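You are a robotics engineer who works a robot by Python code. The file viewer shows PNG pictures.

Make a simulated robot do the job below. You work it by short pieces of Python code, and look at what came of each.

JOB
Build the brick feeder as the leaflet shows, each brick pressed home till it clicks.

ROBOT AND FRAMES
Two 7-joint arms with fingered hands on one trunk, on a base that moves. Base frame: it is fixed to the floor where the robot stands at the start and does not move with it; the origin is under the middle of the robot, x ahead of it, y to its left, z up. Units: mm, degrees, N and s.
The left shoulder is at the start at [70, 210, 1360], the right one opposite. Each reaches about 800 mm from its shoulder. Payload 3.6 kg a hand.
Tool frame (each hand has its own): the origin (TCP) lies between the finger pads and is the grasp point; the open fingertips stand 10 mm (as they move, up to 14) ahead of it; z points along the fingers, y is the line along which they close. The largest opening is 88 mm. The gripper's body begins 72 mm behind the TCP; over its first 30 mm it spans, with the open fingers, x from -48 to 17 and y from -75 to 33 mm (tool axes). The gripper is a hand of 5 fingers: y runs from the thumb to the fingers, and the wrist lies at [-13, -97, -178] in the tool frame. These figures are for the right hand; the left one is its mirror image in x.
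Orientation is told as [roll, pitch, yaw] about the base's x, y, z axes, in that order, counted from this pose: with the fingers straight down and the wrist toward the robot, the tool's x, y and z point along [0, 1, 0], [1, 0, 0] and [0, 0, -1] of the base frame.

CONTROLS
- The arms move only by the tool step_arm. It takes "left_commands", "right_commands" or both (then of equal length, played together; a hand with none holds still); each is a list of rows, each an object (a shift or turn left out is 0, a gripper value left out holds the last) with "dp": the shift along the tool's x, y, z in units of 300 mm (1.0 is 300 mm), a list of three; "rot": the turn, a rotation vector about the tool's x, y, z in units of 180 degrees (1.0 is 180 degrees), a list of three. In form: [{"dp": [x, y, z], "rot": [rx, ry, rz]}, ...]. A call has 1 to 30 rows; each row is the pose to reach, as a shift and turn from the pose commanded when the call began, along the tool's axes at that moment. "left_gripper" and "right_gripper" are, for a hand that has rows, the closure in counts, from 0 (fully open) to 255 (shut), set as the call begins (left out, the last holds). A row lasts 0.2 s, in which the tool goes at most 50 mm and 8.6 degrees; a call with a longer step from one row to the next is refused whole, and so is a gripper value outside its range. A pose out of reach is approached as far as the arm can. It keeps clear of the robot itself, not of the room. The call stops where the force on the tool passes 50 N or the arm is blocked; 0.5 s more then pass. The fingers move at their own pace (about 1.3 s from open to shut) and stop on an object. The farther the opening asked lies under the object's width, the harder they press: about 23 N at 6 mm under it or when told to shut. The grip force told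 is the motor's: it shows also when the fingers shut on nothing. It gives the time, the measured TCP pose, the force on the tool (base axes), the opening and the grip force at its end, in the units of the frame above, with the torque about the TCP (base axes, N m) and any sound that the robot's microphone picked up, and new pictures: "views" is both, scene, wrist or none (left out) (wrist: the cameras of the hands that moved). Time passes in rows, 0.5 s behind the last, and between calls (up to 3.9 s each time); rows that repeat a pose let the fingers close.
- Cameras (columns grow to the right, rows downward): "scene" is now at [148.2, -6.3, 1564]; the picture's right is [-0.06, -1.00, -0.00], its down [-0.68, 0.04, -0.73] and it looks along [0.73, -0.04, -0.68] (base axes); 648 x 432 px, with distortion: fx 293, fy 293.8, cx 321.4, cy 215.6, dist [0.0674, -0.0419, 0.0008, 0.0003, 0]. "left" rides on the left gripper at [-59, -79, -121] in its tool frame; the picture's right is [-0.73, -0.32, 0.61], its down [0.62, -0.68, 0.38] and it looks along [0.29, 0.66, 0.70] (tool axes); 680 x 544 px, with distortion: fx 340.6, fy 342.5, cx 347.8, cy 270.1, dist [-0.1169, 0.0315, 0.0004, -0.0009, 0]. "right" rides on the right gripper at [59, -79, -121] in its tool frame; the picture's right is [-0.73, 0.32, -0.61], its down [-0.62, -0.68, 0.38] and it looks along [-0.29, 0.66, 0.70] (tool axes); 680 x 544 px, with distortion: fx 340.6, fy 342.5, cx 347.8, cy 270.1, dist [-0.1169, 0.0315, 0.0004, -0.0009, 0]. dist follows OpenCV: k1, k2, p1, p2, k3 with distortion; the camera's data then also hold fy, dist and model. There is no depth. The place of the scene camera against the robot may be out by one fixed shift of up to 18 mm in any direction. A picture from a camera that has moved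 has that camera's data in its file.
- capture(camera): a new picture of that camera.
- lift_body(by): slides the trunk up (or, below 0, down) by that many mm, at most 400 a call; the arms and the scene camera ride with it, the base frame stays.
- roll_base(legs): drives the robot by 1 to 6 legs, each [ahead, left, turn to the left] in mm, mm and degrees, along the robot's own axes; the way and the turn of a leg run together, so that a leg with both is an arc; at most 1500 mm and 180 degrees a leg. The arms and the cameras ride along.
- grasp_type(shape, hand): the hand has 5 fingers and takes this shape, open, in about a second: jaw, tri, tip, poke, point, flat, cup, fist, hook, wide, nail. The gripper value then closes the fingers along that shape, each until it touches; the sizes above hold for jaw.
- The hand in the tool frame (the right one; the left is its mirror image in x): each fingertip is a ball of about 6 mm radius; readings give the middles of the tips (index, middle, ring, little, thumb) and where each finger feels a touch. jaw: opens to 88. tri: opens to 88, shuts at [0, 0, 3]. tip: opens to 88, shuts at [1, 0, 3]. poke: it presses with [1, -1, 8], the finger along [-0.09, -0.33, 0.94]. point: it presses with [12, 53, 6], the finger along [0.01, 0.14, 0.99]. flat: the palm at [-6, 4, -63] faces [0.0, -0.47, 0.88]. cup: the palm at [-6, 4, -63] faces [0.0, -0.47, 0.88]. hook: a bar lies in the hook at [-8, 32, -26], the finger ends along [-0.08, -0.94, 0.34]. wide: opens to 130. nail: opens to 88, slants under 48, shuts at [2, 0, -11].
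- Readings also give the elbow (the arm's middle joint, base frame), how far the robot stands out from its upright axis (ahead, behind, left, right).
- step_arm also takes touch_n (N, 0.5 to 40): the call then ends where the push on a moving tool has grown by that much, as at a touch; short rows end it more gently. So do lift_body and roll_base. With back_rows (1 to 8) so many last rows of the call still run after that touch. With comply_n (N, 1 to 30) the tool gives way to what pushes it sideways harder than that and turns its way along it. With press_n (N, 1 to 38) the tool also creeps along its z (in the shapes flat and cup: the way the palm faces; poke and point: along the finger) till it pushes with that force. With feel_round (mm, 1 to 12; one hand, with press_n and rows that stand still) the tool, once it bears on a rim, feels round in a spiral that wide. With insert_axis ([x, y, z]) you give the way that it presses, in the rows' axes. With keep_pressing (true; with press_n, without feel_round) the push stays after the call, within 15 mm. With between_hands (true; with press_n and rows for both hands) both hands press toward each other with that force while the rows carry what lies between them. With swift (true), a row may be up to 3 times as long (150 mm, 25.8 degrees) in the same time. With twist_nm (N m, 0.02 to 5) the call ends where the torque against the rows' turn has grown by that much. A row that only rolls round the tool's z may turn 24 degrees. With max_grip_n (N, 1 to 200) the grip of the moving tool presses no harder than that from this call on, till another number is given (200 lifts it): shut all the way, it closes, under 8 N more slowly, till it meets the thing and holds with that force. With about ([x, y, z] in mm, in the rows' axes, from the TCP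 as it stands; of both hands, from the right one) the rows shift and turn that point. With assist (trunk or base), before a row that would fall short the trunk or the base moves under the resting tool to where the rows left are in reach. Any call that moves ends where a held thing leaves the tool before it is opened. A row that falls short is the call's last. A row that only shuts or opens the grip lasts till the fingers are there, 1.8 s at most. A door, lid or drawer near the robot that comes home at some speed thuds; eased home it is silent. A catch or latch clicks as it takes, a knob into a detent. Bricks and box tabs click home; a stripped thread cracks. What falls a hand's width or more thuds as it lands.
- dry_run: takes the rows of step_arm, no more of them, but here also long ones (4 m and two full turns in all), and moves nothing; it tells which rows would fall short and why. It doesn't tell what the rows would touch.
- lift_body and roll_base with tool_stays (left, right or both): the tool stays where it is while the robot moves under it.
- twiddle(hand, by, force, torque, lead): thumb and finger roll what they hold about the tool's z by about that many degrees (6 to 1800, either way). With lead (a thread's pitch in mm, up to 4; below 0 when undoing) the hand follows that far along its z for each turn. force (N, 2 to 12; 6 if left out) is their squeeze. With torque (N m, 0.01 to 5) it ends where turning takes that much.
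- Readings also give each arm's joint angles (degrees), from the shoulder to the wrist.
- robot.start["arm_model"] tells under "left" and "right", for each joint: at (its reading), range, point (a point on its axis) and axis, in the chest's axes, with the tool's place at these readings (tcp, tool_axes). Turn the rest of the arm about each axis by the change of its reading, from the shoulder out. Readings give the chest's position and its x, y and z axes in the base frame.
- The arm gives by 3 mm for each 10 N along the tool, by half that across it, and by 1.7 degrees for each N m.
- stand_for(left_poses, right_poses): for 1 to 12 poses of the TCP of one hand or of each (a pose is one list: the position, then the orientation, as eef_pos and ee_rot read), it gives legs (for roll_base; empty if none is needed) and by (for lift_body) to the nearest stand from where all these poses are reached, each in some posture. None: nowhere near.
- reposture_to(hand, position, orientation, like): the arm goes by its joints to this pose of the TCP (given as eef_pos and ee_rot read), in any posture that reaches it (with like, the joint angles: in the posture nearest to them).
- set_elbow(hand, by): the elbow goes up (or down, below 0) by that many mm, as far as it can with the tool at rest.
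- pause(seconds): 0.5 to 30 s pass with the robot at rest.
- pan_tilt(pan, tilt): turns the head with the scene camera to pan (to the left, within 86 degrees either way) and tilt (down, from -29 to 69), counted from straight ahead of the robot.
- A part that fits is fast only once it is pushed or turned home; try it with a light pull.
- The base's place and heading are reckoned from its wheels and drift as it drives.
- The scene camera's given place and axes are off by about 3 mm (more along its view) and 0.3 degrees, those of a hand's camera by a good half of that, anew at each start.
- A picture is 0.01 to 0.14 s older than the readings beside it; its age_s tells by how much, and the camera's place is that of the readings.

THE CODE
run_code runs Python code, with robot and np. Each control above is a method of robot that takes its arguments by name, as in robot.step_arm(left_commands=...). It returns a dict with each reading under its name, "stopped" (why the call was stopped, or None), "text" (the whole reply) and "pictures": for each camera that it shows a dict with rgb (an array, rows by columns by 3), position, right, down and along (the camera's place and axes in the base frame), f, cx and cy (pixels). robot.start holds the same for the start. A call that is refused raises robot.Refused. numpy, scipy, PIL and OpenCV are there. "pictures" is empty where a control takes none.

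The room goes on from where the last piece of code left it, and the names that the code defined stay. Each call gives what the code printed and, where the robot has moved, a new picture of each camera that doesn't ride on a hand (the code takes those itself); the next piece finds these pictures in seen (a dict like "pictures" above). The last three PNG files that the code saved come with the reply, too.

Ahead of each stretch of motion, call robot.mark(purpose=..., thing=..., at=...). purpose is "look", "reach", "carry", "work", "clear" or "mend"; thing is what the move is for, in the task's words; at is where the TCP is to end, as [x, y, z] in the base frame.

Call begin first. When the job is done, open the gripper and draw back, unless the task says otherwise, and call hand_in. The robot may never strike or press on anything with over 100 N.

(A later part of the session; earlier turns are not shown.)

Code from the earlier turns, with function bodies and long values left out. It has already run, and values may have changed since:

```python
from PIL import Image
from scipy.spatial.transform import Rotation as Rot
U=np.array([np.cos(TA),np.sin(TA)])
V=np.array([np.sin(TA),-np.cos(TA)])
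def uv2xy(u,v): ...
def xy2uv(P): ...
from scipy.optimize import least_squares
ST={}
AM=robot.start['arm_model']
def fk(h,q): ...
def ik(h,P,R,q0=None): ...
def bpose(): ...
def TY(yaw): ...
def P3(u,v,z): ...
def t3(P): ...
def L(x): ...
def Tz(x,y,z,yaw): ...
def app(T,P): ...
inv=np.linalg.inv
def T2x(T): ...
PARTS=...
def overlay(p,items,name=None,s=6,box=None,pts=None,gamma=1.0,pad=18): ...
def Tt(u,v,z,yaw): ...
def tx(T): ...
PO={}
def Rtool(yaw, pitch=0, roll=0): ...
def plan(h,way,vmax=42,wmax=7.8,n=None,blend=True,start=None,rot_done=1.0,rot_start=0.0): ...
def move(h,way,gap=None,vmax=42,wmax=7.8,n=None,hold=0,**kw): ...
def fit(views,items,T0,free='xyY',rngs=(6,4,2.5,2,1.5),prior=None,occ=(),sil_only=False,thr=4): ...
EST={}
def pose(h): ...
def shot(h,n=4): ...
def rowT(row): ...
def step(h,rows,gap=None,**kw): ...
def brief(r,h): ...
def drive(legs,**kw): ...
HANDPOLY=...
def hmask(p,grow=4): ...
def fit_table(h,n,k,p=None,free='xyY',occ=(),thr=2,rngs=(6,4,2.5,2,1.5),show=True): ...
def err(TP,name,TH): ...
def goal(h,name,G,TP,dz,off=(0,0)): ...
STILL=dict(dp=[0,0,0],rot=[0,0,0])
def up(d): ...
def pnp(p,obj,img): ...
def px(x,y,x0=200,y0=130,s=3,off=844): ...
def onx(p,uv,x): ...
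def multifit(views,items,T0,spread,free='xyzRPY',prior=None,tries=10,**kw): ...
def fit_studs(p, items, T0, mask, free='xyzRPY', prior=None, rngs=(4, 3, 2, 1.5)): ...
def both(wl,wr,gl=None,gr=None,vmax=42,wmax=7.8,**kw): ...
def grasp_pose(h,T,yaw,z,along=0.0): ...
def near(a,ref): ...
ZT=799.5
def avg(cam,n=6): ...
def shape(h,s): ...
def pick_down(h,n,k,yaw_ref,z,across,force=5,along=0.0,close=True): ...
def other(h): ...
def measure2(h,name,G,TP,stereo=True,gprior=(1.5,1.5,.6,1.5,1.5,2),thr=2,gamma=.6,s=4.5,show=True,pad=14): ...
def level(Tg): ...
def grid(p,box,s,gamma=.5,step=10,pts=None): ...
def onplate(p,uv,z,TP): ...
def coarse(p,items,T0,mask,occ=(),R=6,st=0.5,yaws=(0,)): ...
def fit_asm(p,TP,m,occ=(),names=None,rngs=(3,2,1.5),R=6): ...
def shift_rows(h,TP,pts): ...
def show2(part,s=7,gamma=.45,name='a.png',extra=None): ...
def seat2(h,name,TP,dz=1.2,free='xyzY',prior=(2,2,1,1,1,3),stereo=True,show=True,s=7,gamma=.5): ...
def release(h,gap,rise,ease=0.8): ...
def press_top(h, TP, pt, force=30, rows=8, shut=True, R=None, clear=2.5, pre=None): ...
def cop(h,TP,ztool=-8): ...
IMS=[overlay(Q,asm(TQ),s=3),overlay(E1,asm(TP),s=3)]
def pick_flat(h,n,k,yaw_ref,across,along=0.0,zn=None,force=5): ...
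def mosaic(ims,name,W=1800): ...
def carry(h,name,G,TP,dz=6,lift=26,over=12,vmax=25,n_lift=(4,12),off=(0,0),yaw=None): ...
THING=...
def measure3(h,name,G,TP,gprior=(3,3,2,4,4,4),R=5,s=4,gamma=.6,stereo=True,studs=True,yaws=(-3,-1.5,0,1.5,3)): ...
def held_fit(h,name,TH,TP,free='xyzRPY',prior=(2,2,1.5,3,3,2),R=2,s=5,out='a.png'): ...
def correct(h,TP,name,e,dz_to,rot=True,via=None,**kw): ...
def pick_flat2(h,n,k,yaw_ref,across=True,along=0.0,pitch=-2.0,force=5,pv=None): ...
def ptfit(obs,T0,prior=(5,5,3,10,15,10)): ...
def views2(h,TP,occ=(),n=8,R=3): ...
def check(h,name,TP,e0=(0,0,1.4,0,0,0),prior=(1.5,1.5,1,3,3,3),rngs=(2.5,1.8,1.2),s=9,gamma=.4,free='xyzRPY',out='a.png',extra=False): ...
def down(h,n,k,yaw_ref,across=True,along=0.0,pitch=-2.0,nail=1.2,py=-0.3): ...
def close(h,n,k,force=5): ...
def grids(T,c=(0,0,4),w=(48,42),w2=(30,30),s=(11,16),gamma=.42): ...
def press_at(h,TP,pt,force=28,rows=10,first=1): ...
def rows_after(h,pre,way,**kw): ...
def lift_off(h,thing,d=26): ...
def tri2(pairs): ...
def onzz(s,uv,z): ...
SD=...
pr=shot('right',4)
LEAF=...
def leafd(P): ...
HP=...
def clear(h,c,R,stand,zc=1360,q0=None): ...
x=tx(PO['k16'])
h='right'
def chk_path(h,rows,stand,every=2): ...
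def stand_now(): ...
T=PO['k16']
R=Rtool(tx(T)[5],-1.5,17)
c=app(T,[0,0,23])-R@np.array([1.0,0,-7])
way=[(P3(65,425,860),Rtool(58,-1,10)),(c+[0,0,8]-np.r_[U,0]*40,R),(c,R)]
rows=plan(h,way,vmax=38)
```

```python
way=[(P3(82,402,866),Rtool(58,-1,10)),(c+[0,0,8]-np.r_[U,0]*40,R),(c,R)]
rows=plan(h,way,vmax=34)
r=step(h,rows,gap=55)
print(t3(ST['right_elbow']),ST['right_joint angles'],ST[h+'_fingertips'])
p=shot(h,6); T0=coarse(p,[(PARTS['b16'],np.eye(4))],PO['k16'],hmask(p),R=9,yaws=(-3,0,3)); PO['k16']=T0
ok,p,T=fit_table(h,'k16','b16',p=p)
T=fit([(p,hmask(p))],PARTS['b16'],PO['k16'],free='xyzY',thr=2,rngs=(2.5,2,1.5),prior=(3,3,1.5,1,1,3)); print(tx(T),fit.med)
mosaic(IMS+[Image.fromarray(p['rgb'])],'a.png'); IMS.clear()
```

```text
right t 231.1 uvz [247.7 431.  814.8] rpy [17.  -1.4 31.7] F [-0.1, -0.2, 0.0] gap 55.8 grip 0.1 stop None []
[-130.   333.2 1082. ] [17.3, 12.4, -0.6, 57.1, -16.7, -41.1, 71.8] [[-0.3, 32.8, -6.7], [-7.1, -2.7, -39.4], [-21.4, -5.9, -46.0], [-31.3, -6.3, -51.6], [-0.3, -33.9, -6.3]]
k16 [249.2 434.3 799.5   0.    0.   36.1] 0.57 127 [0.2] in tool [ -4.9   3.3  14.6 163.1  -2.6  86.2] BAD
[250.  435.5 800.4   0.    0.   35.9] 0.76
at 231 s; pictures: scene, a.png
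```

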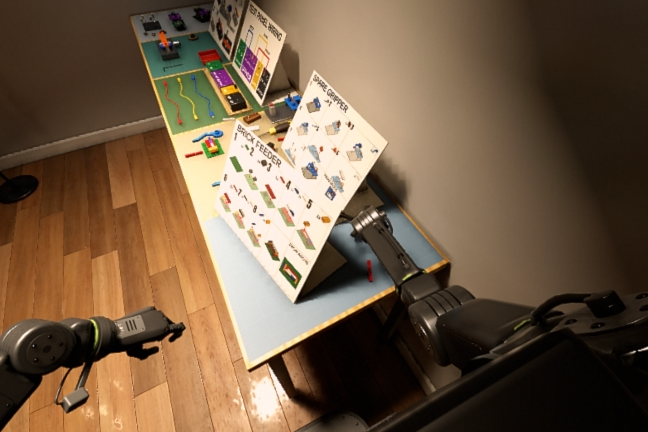

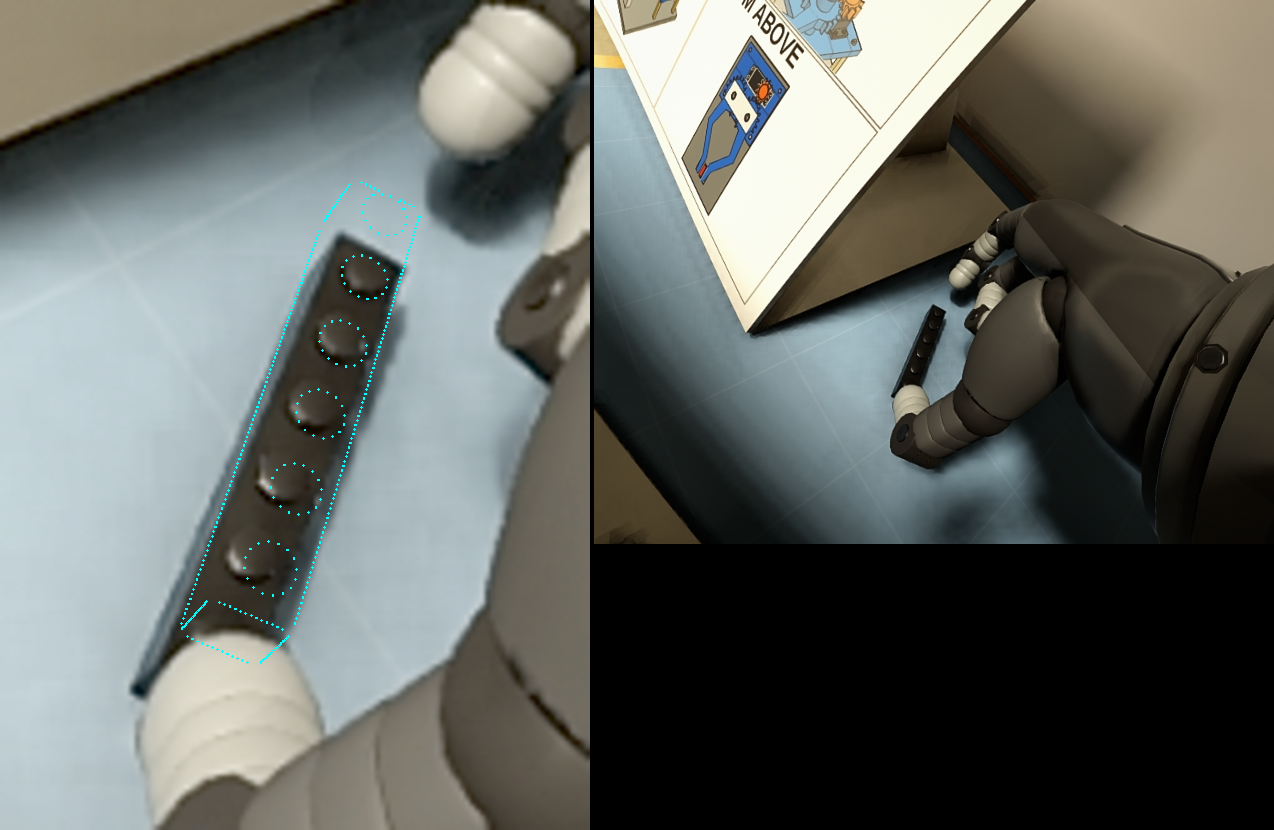

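```python
x=tx(PO['k16']@Tz(-8,0,0,0)); PO['k16']=Tt(x[0],x[1],ZT,32)
PO['k16']=coarse(p,[(PARTS['b16'],np.eye(4))],PO['k16'],hmask(p),R=2.5,yaws=(-2,-1,0,1,2))
ok,p,T=fit_table(h,'k16','b16',p=p,rngs=(2.5,2,1.5))
T=fit([(p,hmask(p))],PARTS['b16'],PO['k16'],free='xyzY',thr=2,rngs=(2.5,2,1.5),prior=(3,3,1.5,1,1,3)); print(tx(T),fit.med)
IMS.append(overlay(p,[(PARTS['b16'],T)],s=5,pad=35,gamma=.55))
mosaic(IMS,'a.png'); IMS.clear()
```

```text
k16 [245.2 428.6 799.5   0.    0.   35.7] 0.59 117 [0.21] in tool [ -5.3  -3.7  14.3 163.1  -2.5  86.6] BAD
[245.  428.1 800.2   0.    0.   35.6] 0.6
at 231 s; pictures: a.png
```

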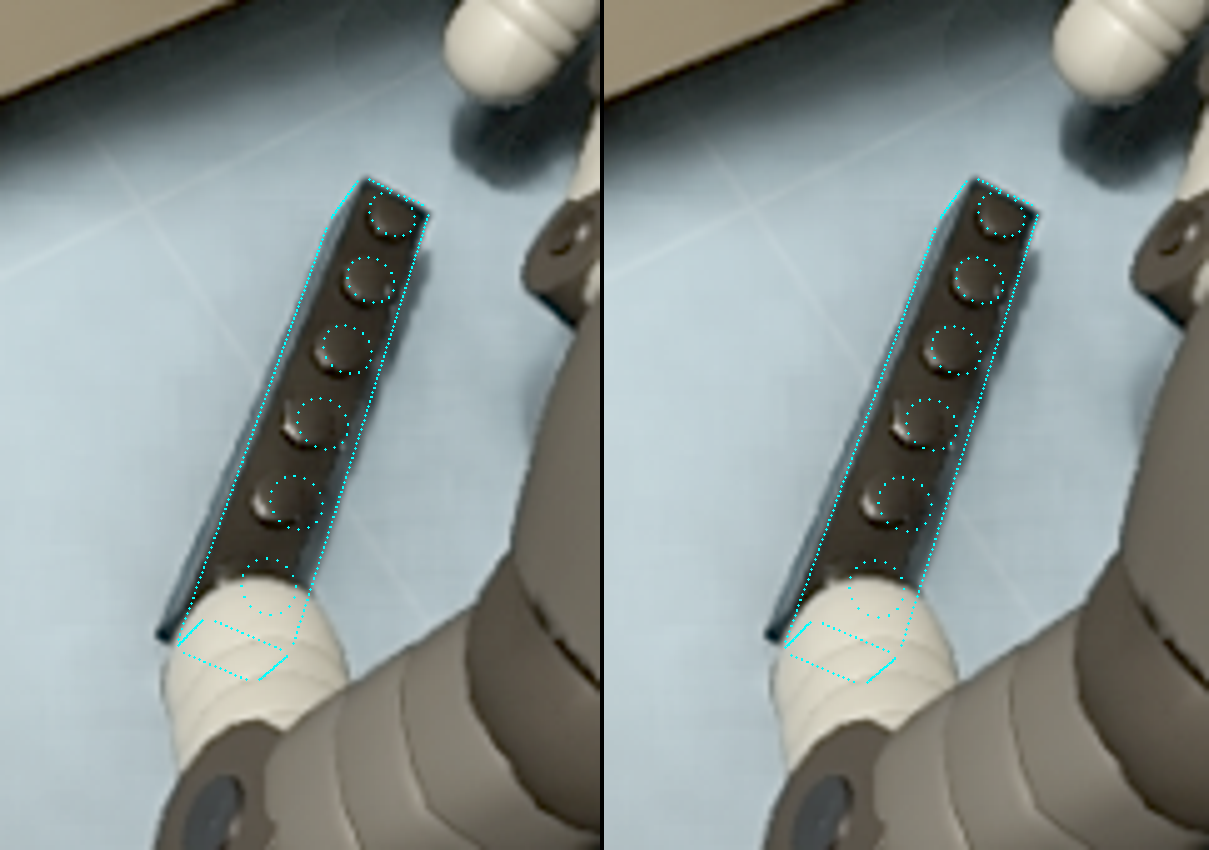

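```python
T0=T@Tz(23.9,0,0,0)@Tz(0,0,0,-2.4)@Tz(-23.9,0,0,0); x=tx(T0); T0=Tt(x[0],x[1],ZT,x[5]); print(x)
T1=fit_studs(p,[(PARTS['b16'],np.eye(4))],T0,hmask(p),free='xyY',rngs=(2,1.5)); print(tx(T1),fit_studs.info)
T2=fit([(p,hmask(p))],PARTS['b16'],T1,free='xyzY',thr=2,rngs=(1.2,1),prior=(1,1,1,1,1,1)); print(tx(T2),fit.med)
mosaic([overlay(p,[(PARTS['b16'],t)],s=6,pad=20,gamma=.55) for t in (T1,T2)],'a.png')
```

```text
[245.9 427.6 800.2   0.    0.   33.2]
[246.2 427.5 799.5   0.    0.   31.7] (32, 0.27, np.float64(0.0))
[245.9 427.7 800.1   0.    0.   32.8] 0.12
at 231 s; pictures: a.png
```

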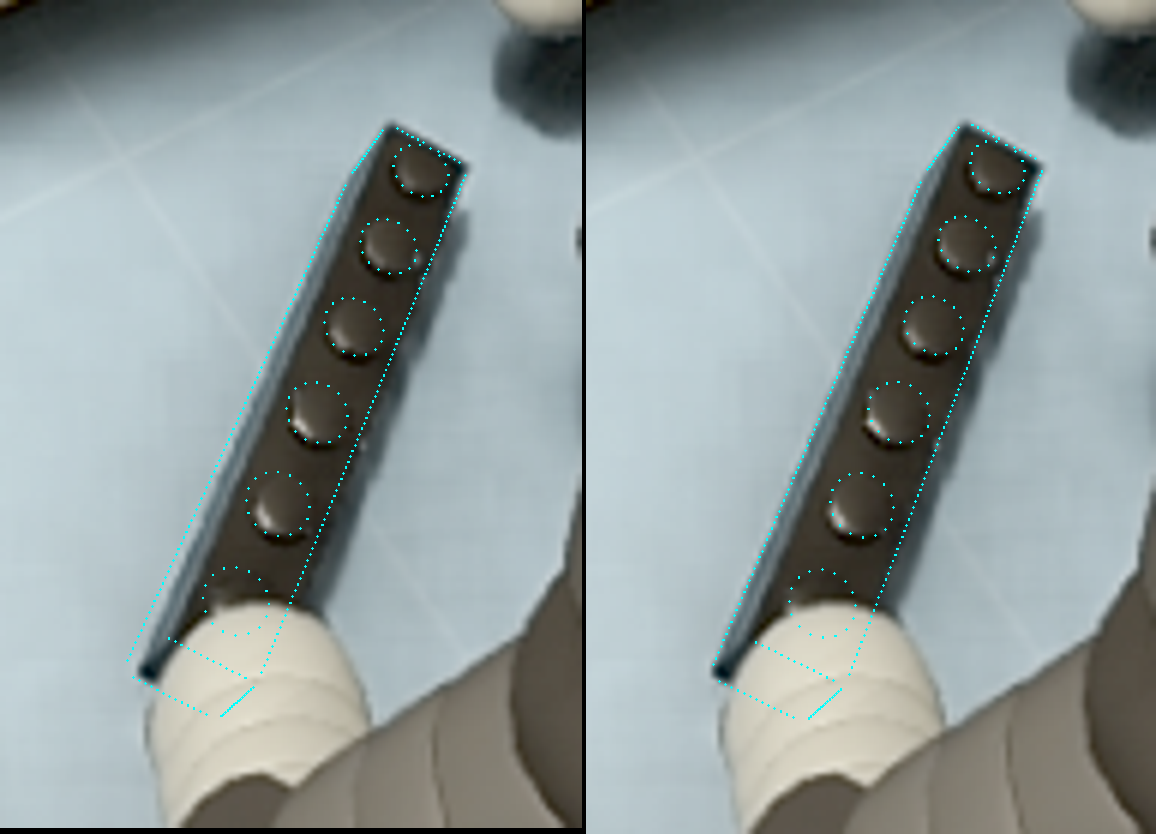

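```python
PO['k16']=T2
R=Rtool(tx(T2)[5],-1.2,17); c=app(T2,[0,0,8.7])-R@np.array([0.8,0.5,-10])
move(h,[(c+[0,0,12],R),(c,R)],gap=51.5,vmax=7)
print(ST[h+'_fingertips'],ST.get(h+'_touch'),ST[h+'_wrist_force'])
p=shot(h,6); T=fit([(p,hmask(p))],PARTS['b16'],T2,free='xyzY',thr=2,rngs=(2,1.2,1),prior=(1.5,1.5,1,1,1,1)); print(tx(T),fit.med,'centre in tool',app(inv(p['tcp'])@T,[0,0,7.6]))
overlay(p,[(PARTS['b16'],T)],'a.png',s=5,pad=45,gamma=.55)
```

```text
right t 232.7 uvz [248.6 425.1 800.7] rpy [16.9 -1.2 32.9] F [-2.0, -0.3, 5.4] gap 50.9 grip 5.0 stop None []
[[-0.3, 26.8, -7.2], [-7.4, -2.6, -43.8], [-21.5, -6.1, -49.8], [-29.8, -7.2, -55.5], [0.2, -29.5, -8.3]] [[0.5, 22.6, -7.7], None, None, None, [-2.0, -26.7, -2.5]] [-2.0, -0.3, 5.4]
[246.5 428.2 800.7   0.    0.   35.1] 0.4 centre in tool [-1.1  1.7 -8.3]
at 233 s; pictures: scene, a.png
```

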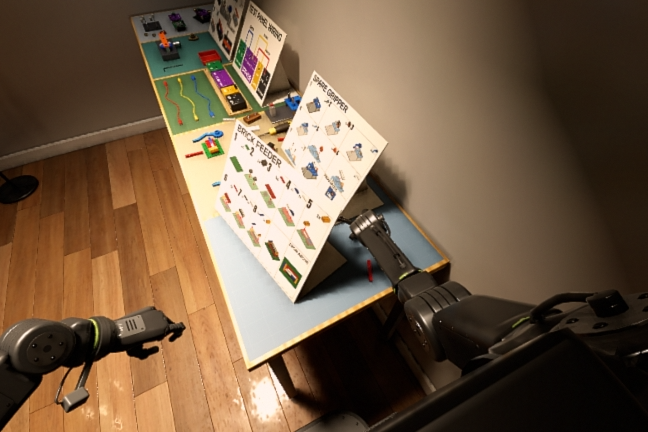

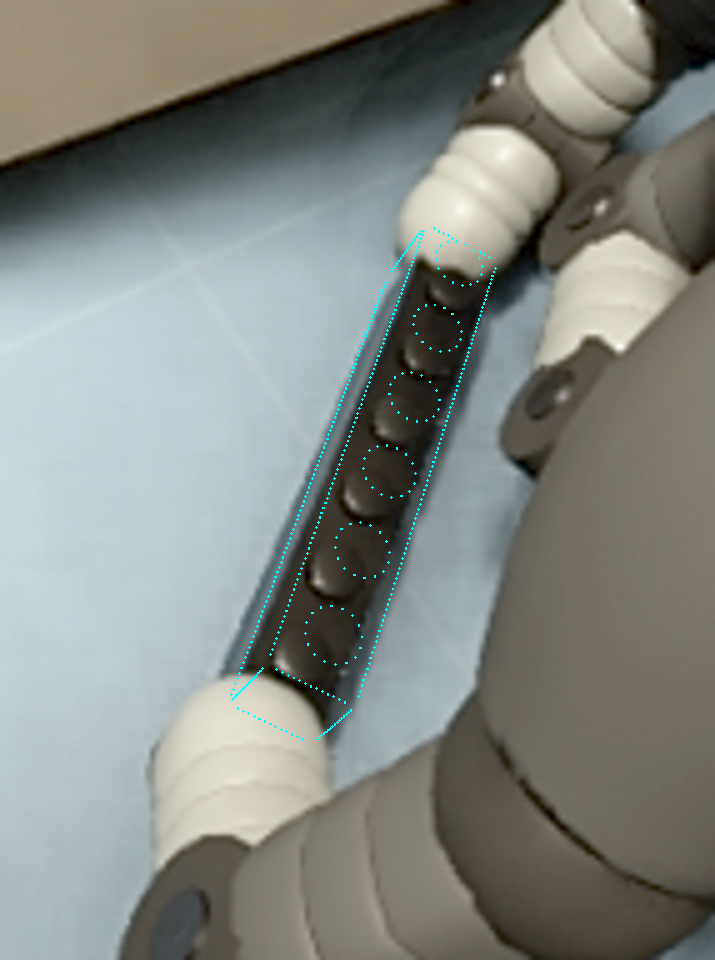

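```python
T0=T2@Tz(-3,0,0,0)
T1=fit_studs(p,[(PARTS['b16'],np.eye(4))],T0,hmask(p),free='xyY',rngs=(3,2,1.5)); print(tx(T1),fit_studs.info)
T=fit([(p,hmask(p))],PARTS['b16'],T1,free='xyzY',thr=2,rngs=(1.2,1),prior=(1,1,1,1,1,1)); print(tx(T),fit.med)
Gk=inv(p['tcp'])@T
print('ends in tool',app(Gk,[[23.9,0,7],[-23.9,0,7]]))
mosaic([overlay(p,[(PARTS['b16'],t)],s=6,pad=30,gamma=.55) for t in (T1,T)],'a.png')
```

```text
[245.8 425.7 800.1   0.    0.   32.5] (25, 0.12, np.float64(-0.0))
[245.7 425.8 800.7   0.    0.   32.5] 0.09
ends in tool [[ -0.9  23.1  -7.2]
 [ -0.3 -24.7  -8. ]]
at 233 s; pictures: a.png
```

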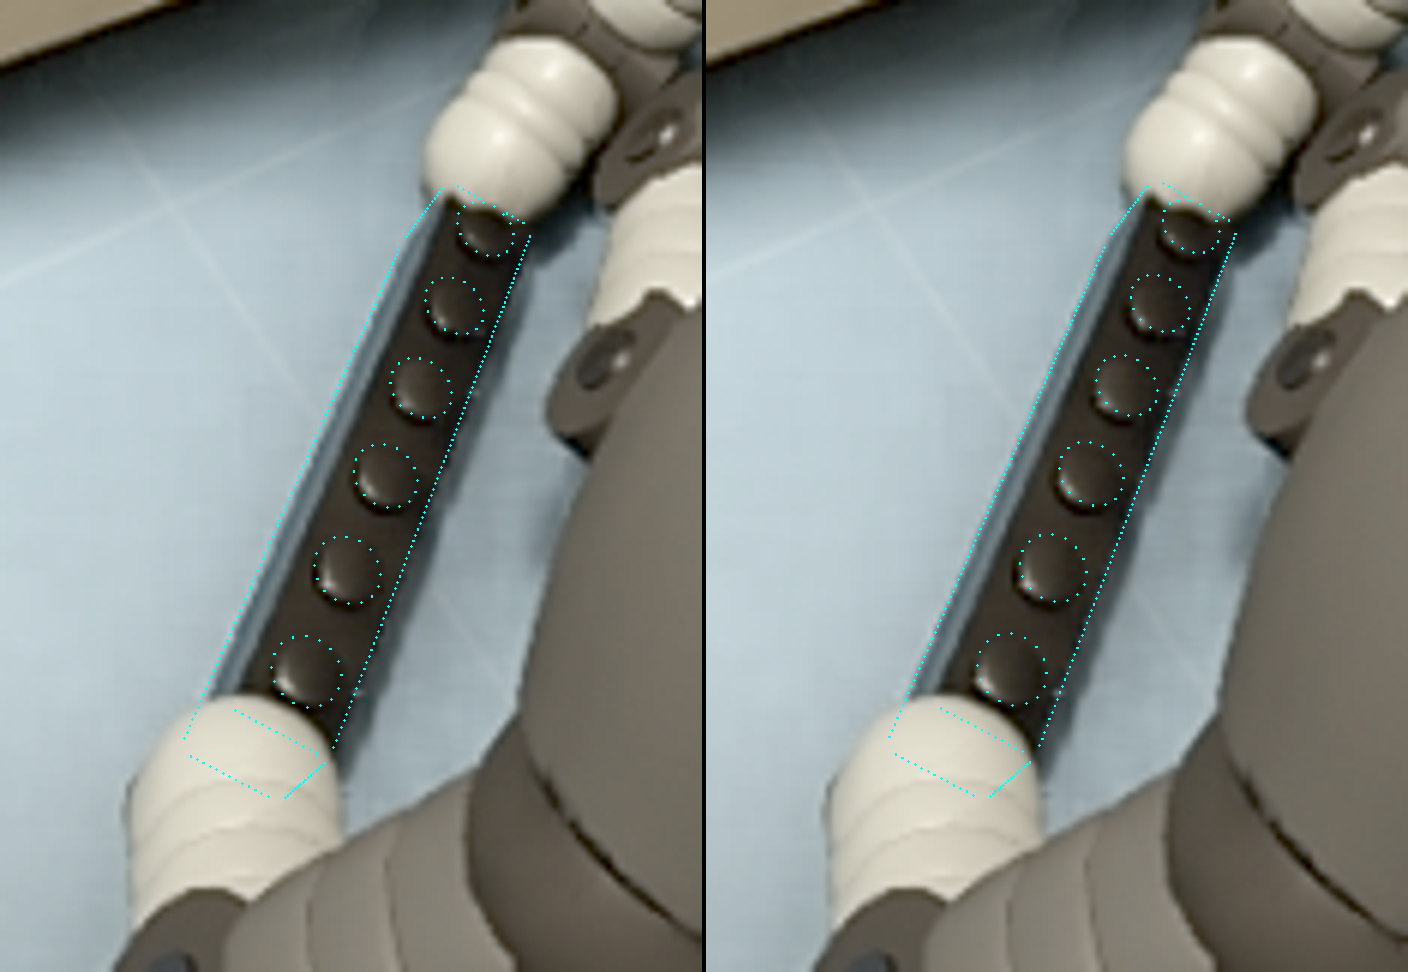

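```python
G=Gk
Tset=Tt(74,66,800.3,100); Tg=Tset@inv(G); print(t3(Tg[:3,3]),T2x(Tg))
p0,R0=pose(h)
def Rz_(a,R): return Rot.from_euler('z',a,degrees=True).as_matrix()@R
way=[(p0+[0,0,30]-np.r_[U,0]*45,R0),(P3(45,385,850),Rz_(20,R0)),(P3(0,190,850),Rz_(50,R0)),(Tg[:3,3]+[0,0,28]-np.r_[U,0]*12,Tg[:3,:3]),(Tg[:3,3]+[0,0,5],Tg[:3,:3])]
rows=rows_after(h,[5,13],way,vmax=40); print(len(rows)); chk_path(h,rows,stand_now())
print(robot.dry_run(right_commands=rows)['text'])
```

```text
[ 74.4  63.1 800.2] [419.9 339.8 800.2 178.8 -16.9 134.5]
18
0 [249. 425. 806.] {'BF': (61, 13), 'SG': (41, 9)} 116 0.0 [-125.  349. 1090.]
2 [232. 425. 820.] {'BF': (55, 13), 'SG': (51, 3)} 116 0.0 [-150.  364. 1085.]
4 [163. 415. 836.] {'BF': (61, 11), 'SG': (97, 3)} 123 0.0 [-230.  386. 1078.]
6 [ 90. 393. 844.] {'BF': (90, 11), 'SG': (155, 2)} 142 0.0 [-303.  417. 1099.]
8 [ 37. 339. 850.] {'BF': (134, 11), 'SG': (205, 2)} 123 0.0 [-332.  444. 1127.]
10 [ 17. 264. 850.] {'BF': (84, 3), 'SG': (243, 1)} 112 0.0 [-313.  455. 1129.]
12 [ 11. 187. 847.] {'BF': (53, 2), 'SG': (281, 4)} 129 0.0 [-286.  438. 1110.]
14 [ 37. 115. 837.] {'BF': (46, 4), 'SG': (295, 4)} 169 0.0 [-242.  398. 1084.]
16 [ 68.  63. 817.] {'BF': (63, 4), 'SG': (307, 4)} 206 0.0 [-193.  361. 1073.]
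17 [ 74.  63. 805.] {'BF': (56, 4), 'SG': (301, 4)} 211 0.0 [-187.  356. 1073.]
every row is in reach
right fingertips at the last pose, as now bent (base frame): [[442.0, 357.0, 811.0], [432.0, 323.0, 843.0], [440.0, 310.0, 844.0], [446.0, 302.0, 847.0], [401.0, 317.0, 811.0]]
at 233 s; pictures: scene
```

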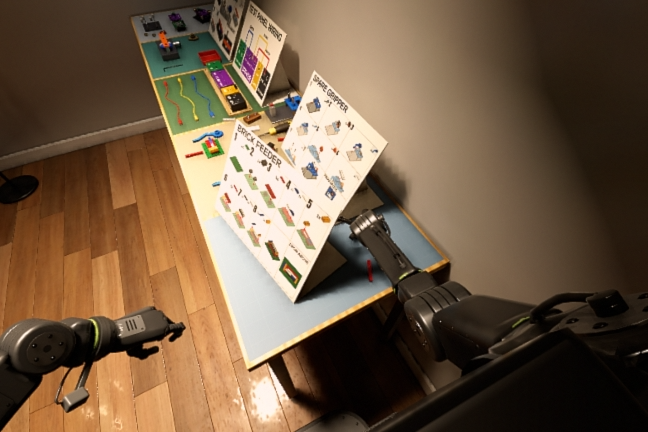

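```python
robot.mark(purpose="carry",thing=THING['k16'],at=L(Tg[:3,3]))
r=step(h,[STILL,up(2),up(6),up(14)],gap=0,max_grip_n=5); print(ST[h+'_fingertips'][0],ST[h+'_fingertips'][4],ST.get(h+'_touch'))
p=shot(h,6)
T=fit([(p,hmask(p))],PARTS['b16'],p['tcp']@G,free='xyzRPY',thr=2,rngs=(2.5,1.5,1),prior=(1.5,1.5,1.5,6,3,3)); print(tx(T),fit.med,'moved',T2x(inv(G)@inv(p['tcp'])@T))
overlay(p,[(PARTS['b16'],T)],'a.png',s=5,pad=30,gamma=.55)
p0,R0=pose(h)
way=[(p0+[0,0,18]-np.r_[U,0]*45,R0),(P3(60,385,845),Rz_(8,R0)),(P3(40,170,845),Rz_(28,R0)),(Tg[:3,3]+[0,0,28]-np.r_[U,0]*12,Tg[:3,:3]),(Tg[:3,3]+[0,0,5],Tg[:3,:3])]
rows=plan(h,way,vmax=40); print(len(rows)); chk_path(h,rows,stand_now())
print(robot.dry_run(right_commands=rows)['text'])
```

```text
right t 234.1 uvz [244.7 427.6 813.2] rpy [16.9 -1.2 32.9] F [0.7, -0.8, -0.1] gap 42.5 grip 4.9 stop None []
[0.6, 27.5, -11.2] [-0.3, -28.9, -10.8] [[1.3, 23.8, -11.0], None, None, None, [0.8, -23.8, -11.6]]
[241.3 429.4 814.9   1.4  -0.1  33.8] 0.09 moved [ 0.6 -1.   1.7  1.4 -0.   1.4]
18
0 [229. 428. 819.] {'BF': (57, 13), 'SG': (55, 3)} 113 0.0 [-154.  356. 1081.]
2 [162. 416. 835.] {'BF': (61, 11), 'SG': (101, 3)} 124 0.0 [-231.  371. 1072.]
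4 [ 92. 390. 842.] {'BF': (74, 11), 'SG': (159, 2)} 148 0.0 [-304.  373. 1078.]
6 [ 55. 326. 845.] {'BF': (98, 11), 'SG': (196, 2)} 206 0.0 [-339.  361. 1083.]
8 [ 48. 251. 845.] {'BF': (69, 3), 'SG': (222, 1)} 223 0.0 [-337.  344. 1077.]
10 [ 43. 175. 843.] {'BF': (30, 2), 'SG': (263, 1)} 245 0.0 [-325.  322. 1068.]
12 [ 48. 133. 839.] {'BF': (35, 1), 'SG': (284, 4)} 223 0.0 [-291.  344. 1066.]
14 [ 56.  94. 833.] {'BF': (46, 4), 'SG': (296, 4)} 206 0.0 [-242.  361. 1068.]
16 [ 68.  63. 817.] {'BF': (63, 4), 'SG': (307, 4)} 208 0.0 [-196.  359. 1072.]
17 [ 74.  63. 805.] {'BF': (56, 4), 'SG': (301, 4)} 212 0.0 [-188.  355. 1072.]
every row is in reach
right fingertips at the last pose, as now bent (base frame): [[442.0, 358.0, 816.0], [433.0, 323.0, 848.0], [442.0, 311.0, 850.0], [449.0, 303.0, 851.0], [402.0, 318.0, 814.0]]
at 234 s; pictures: scene, a.png
```

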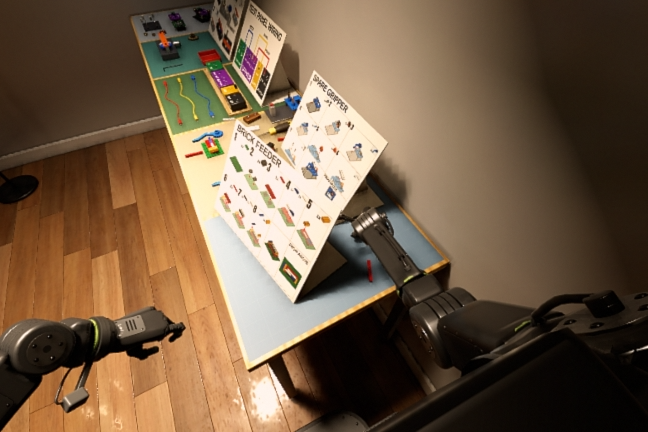

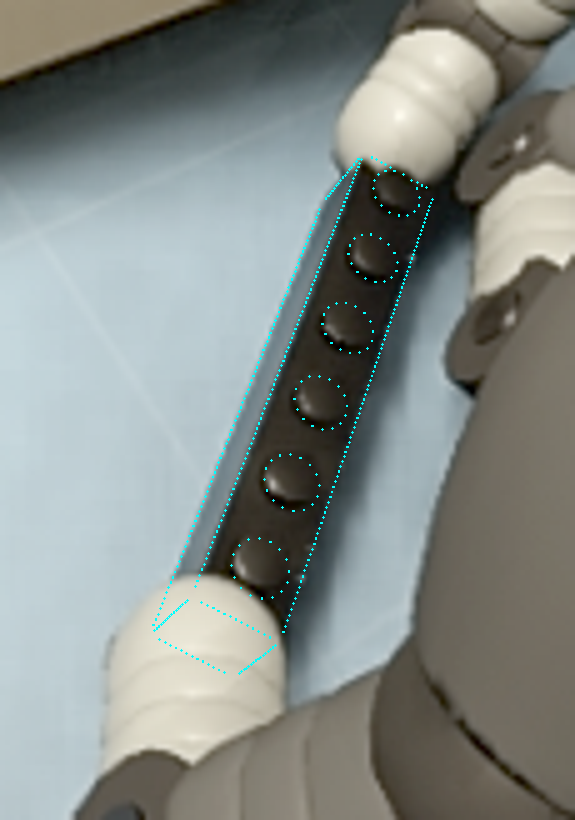

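```python
G=inv(p['tcp'])@T
Tg=Tt(74,66,800.0,100)@inv(G)
way=[(p0+[0,0,18]-np.r_[U,0]*45,R0),(P3(60,385,845),Rz_(8,R0)),(P3(36,170,845),Rz_(28,R0)),(Tg[:3,3]+[0,0,28]-np.r_[U,0]*12,Tg[:3,:3]),(Tg[:3,3]+[0,0,5],Tg[:3,:3])]
r=move(h,way,vmax=40); print(ST[h+'_fingertips'][0],ST[h+'_fingertips'][4],ST.get(h+'_touch'),t3(ST['right_elbow']))
p=shot(h,6)
T=fit([(p,hmask(p))],PARTS['b16'],p['tcp']@G,free='xyzRPY',thr=2,rngs=(2.5,1.5,1),prior=(1.5,1.5,1.5,6,3,3)); print(tx(T),fit.med,'moved',T2x(inv(G)@inv(p['tcp'])@T))
mosaic([overlay(p,[(PARTS['b16'],T)],s=5,pad=30,gamma=.55),Image.fromarray(p['rgb'])],'a.png')
```

```text
right t 238.1 uvz [ 74.   62.2 802.7] rpy [15.5 -1.3 99. ] F [0.1, 0.0, 0.0] gap 42.9 grip 4.9 stop None []
[0.6, 27.5, -11.2] [0.9, -27.8, -11.4] [[1.8, 25.2, -10.9], None, None, None, [1.0, -22.4, -10.9]] [-223.2  322.2 1060. ]
[ 74.8  65.2 804.9   0.7   0.   99.1] 0.13 moved [ 0.6  0.7  0.3  0.7  0.2 -0.8]
at 238 s; pictures: scene, a.png
```

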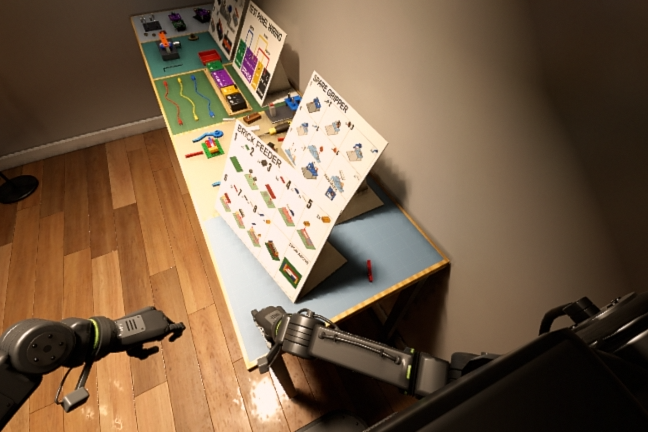

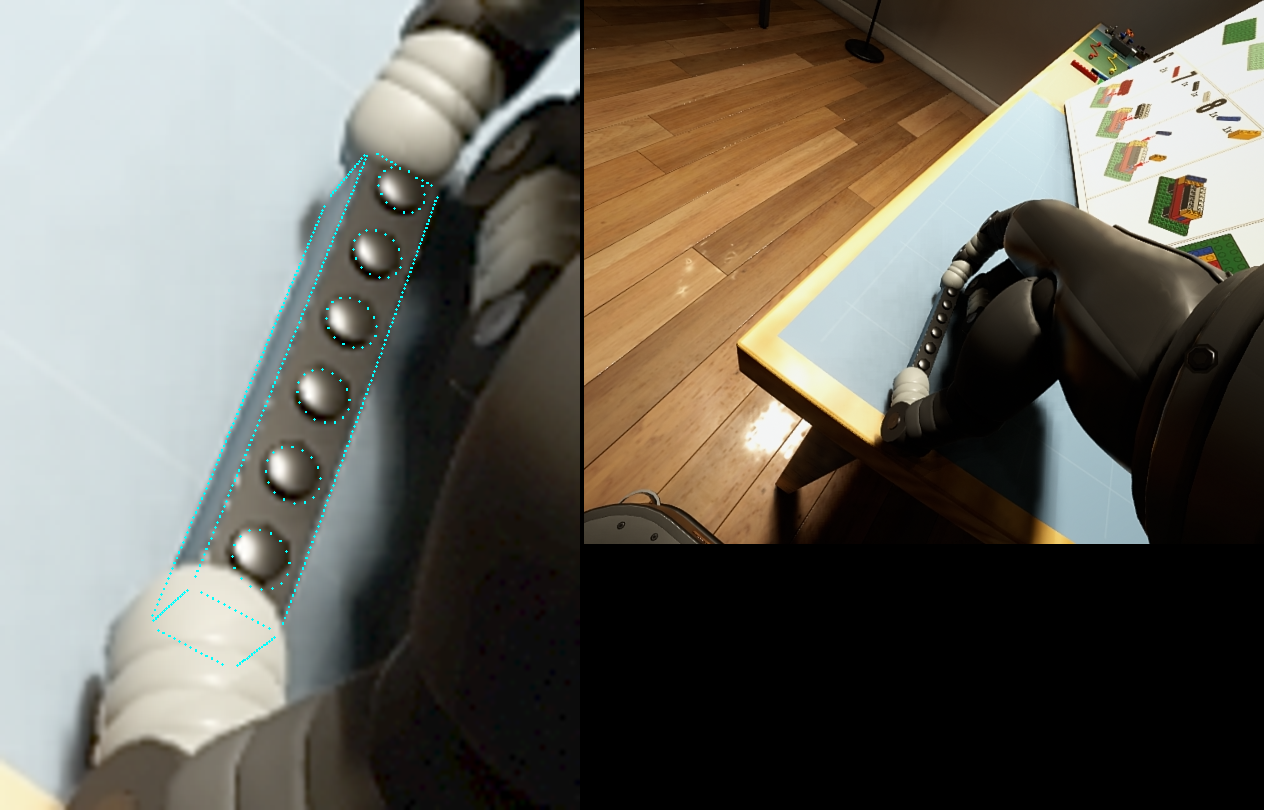

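```python
def vrows(h,zs): 
    R=pose(h)[1]; return [dict(dp=L(R.T@np.array([0,0,z])/300),rot=[0,0,0]) for z in zs]
G=inv(p['tcp'])@T
r=step(h,vrows(h,[-2.6,-4.6,-5.6])); print(ST.get(h+'_touch'))
robot.mark(purpose="clear",thing=THING['k16'],at=L(pose(h)[0]+[0,0,22]))
r=step(h,vrows(h,[1.2,3,8,20]),gap=57)
p=shot(h,6); x=tx(T); PO['k16']=Tt(x[0],x[1],800,x[5])
T=fit([(p,hmask(p))],PARTS['b16'],PO['k16'],free='xyzY',thr=2,rngs=(3,2,1.2),prior=(2,2,1,1,1,3)); print(tx(T),fit.med); PO['k16']=T
overlay(p,[(PARTS['b16'],T)],'a.png',s=5,pad=30,gamma=.55)
cR,RR=grasp_pose('right',PO['r18b'],152,813,along=4); cL,RL=grasp_pose('left',PO['k16'],tx(T)[5]-90,813)
p0,R0=pose('right')
wr=[(P3(15,160,848),Rtool(108,0,8)),(P3(30,310,850),Rtool(140)),(cR+[0,0,20],RR),(cR,RR)]
wl=[(cL+[0,0,50]-np.r_[V,0]*50,RL),(cL,RL)]
rr=plan('right',wr,40); chk_path('right',rr,stand_now()); print(robot.dry_run(right_commands=rr)['text'])
rl=plan('left',wl,40,n=len(rr)); chk_path('left',rl,stand_now(),4); print(robot.dry_run(left_commands=rl)['text'])
```

```text
right t 239.1 uvz [ 75.   62.  797.4] rpy [15.5 -1.4 98.9] F [0.5, 0.1, 2.0] gap 43.1 grip 5.2 stop None []
[[0.9, 25.3, -11.1], None, None, None, [0.1, -23.3, -9.7]]
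right t 240.4 uvz [ 74.7  61.3 817.2] rpy [15.5 -1.5 98.8] F [-0.1, 0.0, 0.0] gap 56.7 grip 0.0 stop None []
[ 74.4  64.5 800.    0.    0.  100.1] 0.12
0 [ 66.  75. 821.] {'BF': (58, 4), 'SG': (302, 4)} 211 0.0 [-212.  356. 1069.]
2 [ 34. 131. 839.] {'BF': (44, 4), 'SG': (292, 4)} 148 0.0 [-224.  419. 1096.]
4 [ 20. 196. 848.] {'BF': (43, 4), 'SG': (271, 4)} 88 0.0 [-218.  479. 1142.]
6 [ 25. 259. 849.] {'BF': (53, 3), 'SG': (240, 4)} 51 0.0 [-202.  516. 1190.]
8 [ 46. 320. 846.] {'BF': (64, 3), 'SG': (200, 4)} 41 0.0 [-198.  526. 1207.]
10 [ 96. 373. 836.] {'BF': (89, 3), 'SG': (137, 4)} 69 0.0 [-187.  498. 1170.]
12 [112. 389. 813.] {'BF': (112, 3), 'SG': (115, 4)} 77 0.0 [-167.  475. 1151.]
every row is in reach
right fingertips at the last pose, as now bent (base frame): [[630.0, 123.0, 817.0], [640.0, 87.0, 852.0], [655.0, 87.0, 861.0], [665.0, 87.0, 866.0], [636.0, 55.0, 819.0]]
0 [ 95. -96. 935.] {'BF': (246, 1), 'SG': (474, 1)} 648 0.0 [-106. -390. 1204.]
4 [ 85. -37. 896.] {'BF': (179, 1), 'SG': (415, 1)} 588 0.0 [ -88. -353. 1171.]
8 [ 77.  24. 854.] {'BF': (109, 1), 'SG': (359, 1)} 528 0.0 [ -82. -301. 1133.]
12 [ 77.  65. 813.] {'BF': (56, 1), 'SG': (320, 1)} 487 0.0 [ -82. -251. 1108.]
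every row is in reach
left fingertips at the last pose, as now bent (base frame): [[433.0, 326.0, 824.0], [427.0, 346.0, 853.0], [436.0, 357.0, 860.0], [441.0, 364.0, 865.0], [412.0, 349.0, 824.0]]
at 240 s; pictures: scene, a.png
```

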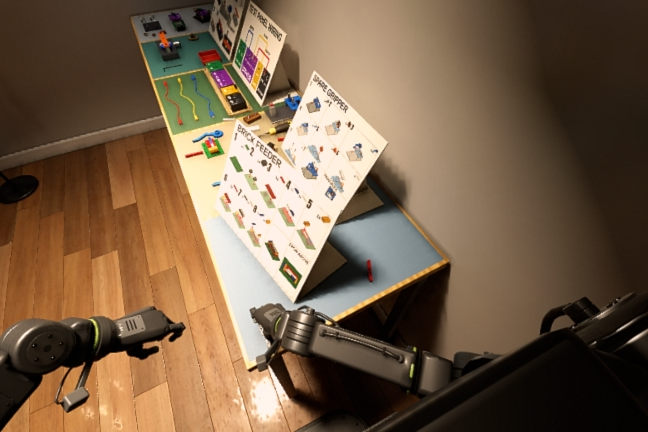

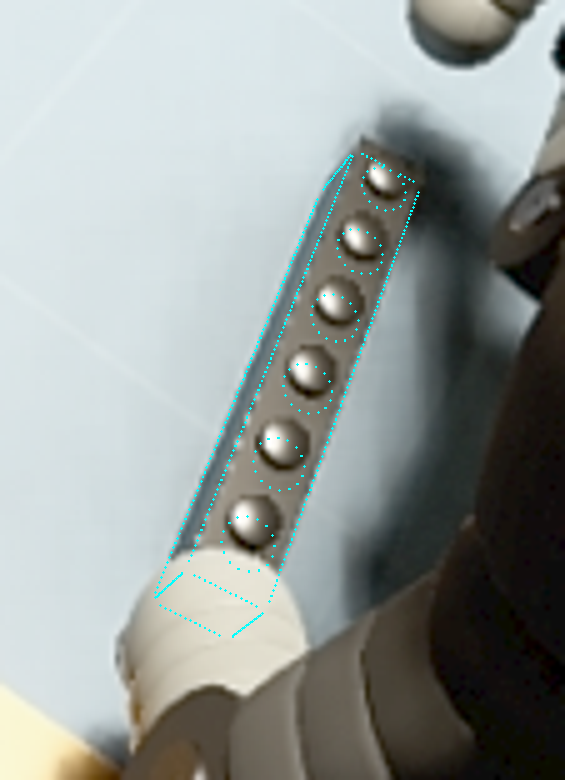

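```python
PO['k16']=PO['k16']@Tz(1.8,0,0,0); cL,RL=grasp_pose('left',PO['k16'],tx(T)[5]-90,813)
wl=[(cL+[0,0,50]-np.r_[V,0]*50,RL),(cL,RL)]
wr=[(P3(18,160,845),Rtool(98,0,6)),(P3(45,320,845),Rtool(105)),(P3(105,385,838),Rtool(135)),(cR,RR)]
rr=plan('right',wr,40); chk_path('right',rr,stand_now(),1); print(robot.dry_run(right_commands=rr)['text'])
```

```text
0 [ 66.  76. 821.] {'BF': (57, 4), 'SG': (302, 4)} 214 0.0 [-215.  353. 1067.]
1 [ 51. 103. 829.] {'BF': (46, 4), 'SG': (296, 4)} 189 0.0 [-227.  378. 1075.]
2 [ 34. 137. 838.] {'BF': (44, 4), 'SG': (291, 4)} 166 0.0 [-244.  401. 1085.]
3 [ 25. 174. 843.] {'BF': (43, 1), 'SG': (278, 4)} 138 0.0 [-252.  429. 1101.]
4 [ 27. 212. 845.] {'BF': (37, 2), 'SG': (257, 4)} 107 0.0 [-245.  460. 1124.]
5 [ 33. 250. 845.] {'BF': (37, 3), 'SG': (234, 4)} 81 0.0 [-235.  486. 1148.]
6 [ 40. 287. 845.] {'BF': (50, 3), 'SG': (213, 4)} 62 0.0 [-229.  505. 1171.]
7 [ 52. 321. 844.] {'BF': (67, 3), 'SG': (190, 4)} 50 0.0 [-221.  517. 1188.]
8 [ 63. 339. 843.] {'BF': (75, 3), 'SG': (172, 4)} 43 0.0 [-206.  524. 1202.]
9 [ 77. 355. 841.] {'BF': (83, 3), 'SG': (154, 4)} 40 0.0 [-188.  527. 1213.]
10 [ 92. 371. 840.] {'BF': (93, 3), 'SG': (136, 4)} 47 0.0 [-189.  520. 1201.]
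11 [105. 384. 834.] {'BF': (103, 3), 'SG': (121, 4)} 66 0.0 [-195.  501. 1172.]
12 [109. 387. 824.] {'BF': (107, 3), 'SG': (117, 4)} 82 0.0 [-187.  485. 1155.]
13 [111. 388. 817.] {'BF': (110, 3), 'SG': (116, 4)} 79 0.0 [-175.  477. 1150.]
14 [112. 389. 813.] {'BF': (112, 3), 'SG': (115, 4)} 77 0.0 [-168.  474. 1150.]
every row is in reach
right fingertips at the last pose, as now bent (base frame): [[630.0, 123.0, 817.0], [640.0, 87.0, 852.0], [655.0, 87.0, 861.0], [665.0, 87.0, 866.0], [636.0, 55.0, 819.0]]
at 240 s; pictures: scene
```

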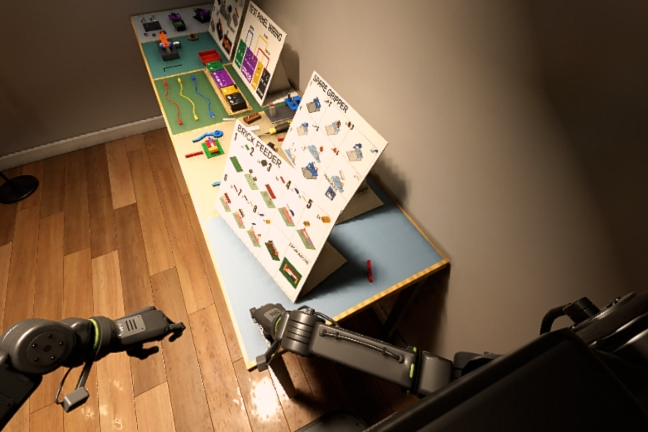

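```python
def elbow_path(h,rows,stand,zc=1359,q=None,T0=None):
    T0=EST[h] if T0 is None else T0; q=np.array(ST[h+'_joint angles'] if q is None else q,float); rg=np.array(AM[h]['range'])
    Rb=Rot.from_euler('z',np.radians(TY(stand[2]))).as_matrix(); o=np.array([*uv2xy(*stand[:2]),zc]); out=[]
    for w in rows:
        T=T0@rowT(w); P=Rb.T@(T[:3,3]-o); R=Rb.T@T[:3,:3]; q0=q.copy()
        def f(q):
            p,Rr,_=fk(h,q); return np.r_[p-P,Rot.from_matrix(Rr@R.T).as_rotvec()*300,0.05*(q-q0)]
        s=least_squares(f,np.clip(q0,rg[:,0]+2,rg[:,1]-2),bounds=(rg[:,0]+1,rg[:,1]-1)); q=s.x
        out.append((t3(o+Rb@fk(h,q)[2][3]).round(),q.round()))
    return out
print(ST['right_joint angles'],t3(ST['right_elbow']))
for o in elbow_path('right',rr,stand_now()): print(*o)
```

```text
[0.2, 15.7, -46.0, 91.8, -4.3, -41.6, 47.4] [-228.6  326.9 1059.6]
[-234.  337. 1060.] [ -1.  18. -45.  95.  -5. -43.  47.]
[-250.  358. 1066.] [ -4.  22. -44. 101.  -6. -47.  48.]
[-267.  383. 1076.] [ -8.  27. -43. 107.  -7. -49.  48.]
[-275.  410. 1090.] [-10.  32. -41. 111.  -6. -50.  47.]
[-273.  439. 1108.] [-10.  39. -40. 112.  -2. -47.  46.]
[-267.  465. 1127.] [ -9.  45. -39. 111.   3. -42.  45.]
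[-261.  487. 1148.] [ -8.  50. -39. 109.   7. -38.  43.]
[-248.  503. 1167.] [ -5.  55. -41. 106.  13. -32.  39.]
[-223.  518. 1188.] [  4.  60. -50. 101.  25. -24.  29.]
[-193.  526. 1209.] [ 18.  63. -65.  95.  43. -16.  12.]
[-182.  524. 1208.] [ 21.  62. -65.  88.  81. -17. -30.]
[-179.  512. 1191.] [ 19.  58. -57.  80.  99. -26. -58.]
[-171.  500. 1178.] [ 19.  54. -53.  73. 105. -34. -73.]
[-162.  490. 1169.] [ 21.  51. -52.  67. 107. -40. -82.]
[-157.  485. 1166.] [ 21.  50. -52.  65. 108. -43. -86.]
at 240 s; pictures: none, as the robot has not moved
```

```python
robot.mark(purpose="reach",thing="red 1x8 brick (right hand) and black 1x6 brick (left hand)",at=L(cR+[0,0,-15]))
drive([[0,45,0]])
wr=[(P3(18,160,845),Rtool(100,0,6)),(P3(42,320,845),Rtool(120)),(P3(100,382,838),Rtool(145)),(cR,RR)]
rr=plan('right',wr,40); ep=elbow_path('right',rr,stand_now()); print(max(e[0][1] for e in ep),ep[-1])
chk_path('right',rr,stand_now(),2)
d=robot.dry_run(right_commands=rr)['text']; print(d)
if max(e[0][1] for e in ep)<500 and 'every row' in d:
    r=both(wl,wr,gl=18,gr=18,vmax=40); print(t3(ST['right_elbow']),ST['stands out'])
    IMS.clear()
    for hh,n,k in (('right','r18b','r18'),('left','k16','b16')):
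        p=shot(hh,6); PO[n]=coarse(p,[(PARTS[k],np.eye(4))],PO[n],hmask(p),R=4,yaws=(-2,0,2)); ok,p,T=fit_table(hh,n,k,p=p,rngs=(2.5,2,1.5))
    mosaic(IMS,'a.png'); IMS.clear()
```

```text
base [-308.7    2.9] 87.8 None
right t 242.2 uvz [ 77.7  17.6 817.2] rpy [15.3 -1.2 98.8] F [0.4, 0.3, -0.2] gap 56.7 grip 0.0 stop None []
489.0 (array([-154.,  433., 1163.]), array([ 23.,  48., -47.,  54., 111., -50., -96.]))
0 [ 71.  33. 820.] {'BF': (92, 4), 'SG': (333, 4)} 259 0.0 [-212.  308. 1069.]
2 [ 44.  98. 833.] {'BF': (57, 4), 'SG': (306, 4)} 202 0.0 [-233.  365. 1092.]
4 [ 26. 172. 843.] {'BF': (43, 4), 'SG': (278, 4)} 144 0.0 [-241.  423. 1133.]
6 [ 31. 249. 845.] {'BF': (39, 3), 'SG': (236, 4)} 98 0.0 [-228.  469. 1187.]
8 [ 49. 321. 844.] {'BF': (63, 3), 'SG': (192, 4)} 77 0.0 [-204.  490. 1229.]
10 [ 79. 360. 840.] {'BF': (82, 3), 'SG': (152, 4)} 81 0.0 [-153.  486. 1249.]
12 [108. 386. 822.] {'BF': (106, 3), 'SG': (120, 4)} 81 0.0 [-138.  457. 1206.]
13 [112. 389. 813.] {'BF': (112, 3), 'SG': (115, 4)} 77 0.0 [-132.  445. 1192.]
every row is in reach
right fingertips at the last pose, as now bent (base frame): [[628.0, 124.0, 818.0], [639.0, 88.0, 853.0], [653.0, 86.0, 859.0], [662.0, 86.0, 865.0], [635.0, 55.0, 820.0]]
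left t 246.9 uvz [ 78.1  65.7 813.1] rpy [-0.1  0.  10.1] F [-1.2, -0.3, -0.1] gap 18.3 grip 0.0 stop None []
right t 246.9 uvz [112.1 387.6 812.9] rpy [  0.2  -0.1 151.9] F [0.2, -0.8, 0.2] gap 18.4 grip 0.0 stop None []
[-153.3  440.1 1169.3] [489.0, 267.0, 340.0, 522.0]
r18b [104.6 383.4 799.5   0.    0.   63.1] 0.22 166 [-0.01] in tool [  8.6   0.1  13.5 179.9   0.2 178.9] OK
Traceback (most recent call last):
  File "code144", line 12, in <module>
    p=shot(hh,6); PO[n]=coarse(p,[(PARTS[k],np.eye(4))],PO[n],hmask(p),R=4,yaws=(-2,0,2)); ok,p,T=fit_table(hh,n,k,p=p,rngs=(2.5,2,1.5))
                                                                                                  ~~~~~~~~~^^^^^^^^^^^^^^^^^^^^^^^^^^^^^
  File "code28", line 3, in fit_table
    p=p or shot(h); T=fit([(p,hmask(p))],PARTS[k],PO[n],free=free,thr=thr,occ=occ,rngs=rngs)
                      ~~~^^^^^^^^^^^^^^^^^^^^^^^^^^^^^^^^^^^^^^^^^^^^^^^^^^^^^^^^^^^^^^^^^^^
  File "code19", line 40, in fit
    ww=np.concatenate([e[4] for e in E])
ValueError: need at least one array to concatenate
at 247 s; pictures: scene
```

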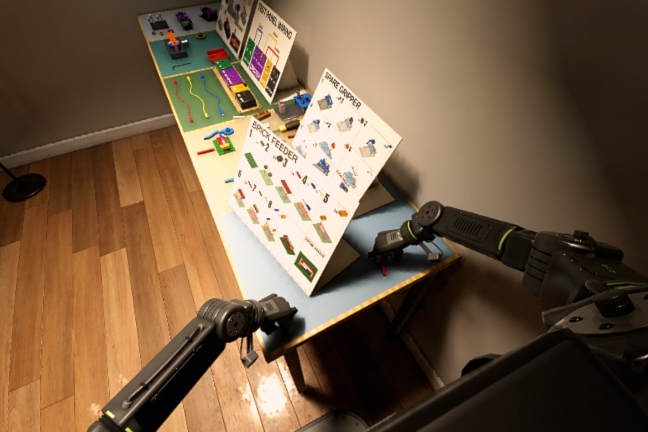

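```python
pl=shot('left',6)
mosaic(IMS+[overlay(pl,[(PARTS['b16'],PO['k16'])],s=4,pad=60,gamma=.55),Image.fromarray(pl['rgb']),Image.fromarray((hmask(pl)*255).astype(np.uint8)).convert('RGB')],'a.png'); IMS.clear()
print(tx(PO['k16']),ST['left_fingertips'],HANDPOLY.keys())
```

```text
[ 72.8  68.3 800.    0.    0.  100.1] [[-2.4, 14.4, -11.4], [7.2, -3.4, -39.4], [21.4, -6.9, -46.8], [29.8, -7.5, -51.2], [-3.4, -15.9, -10.9]] dict_keys(['right', 'left'])
at 247 s; pictures: a.png
```

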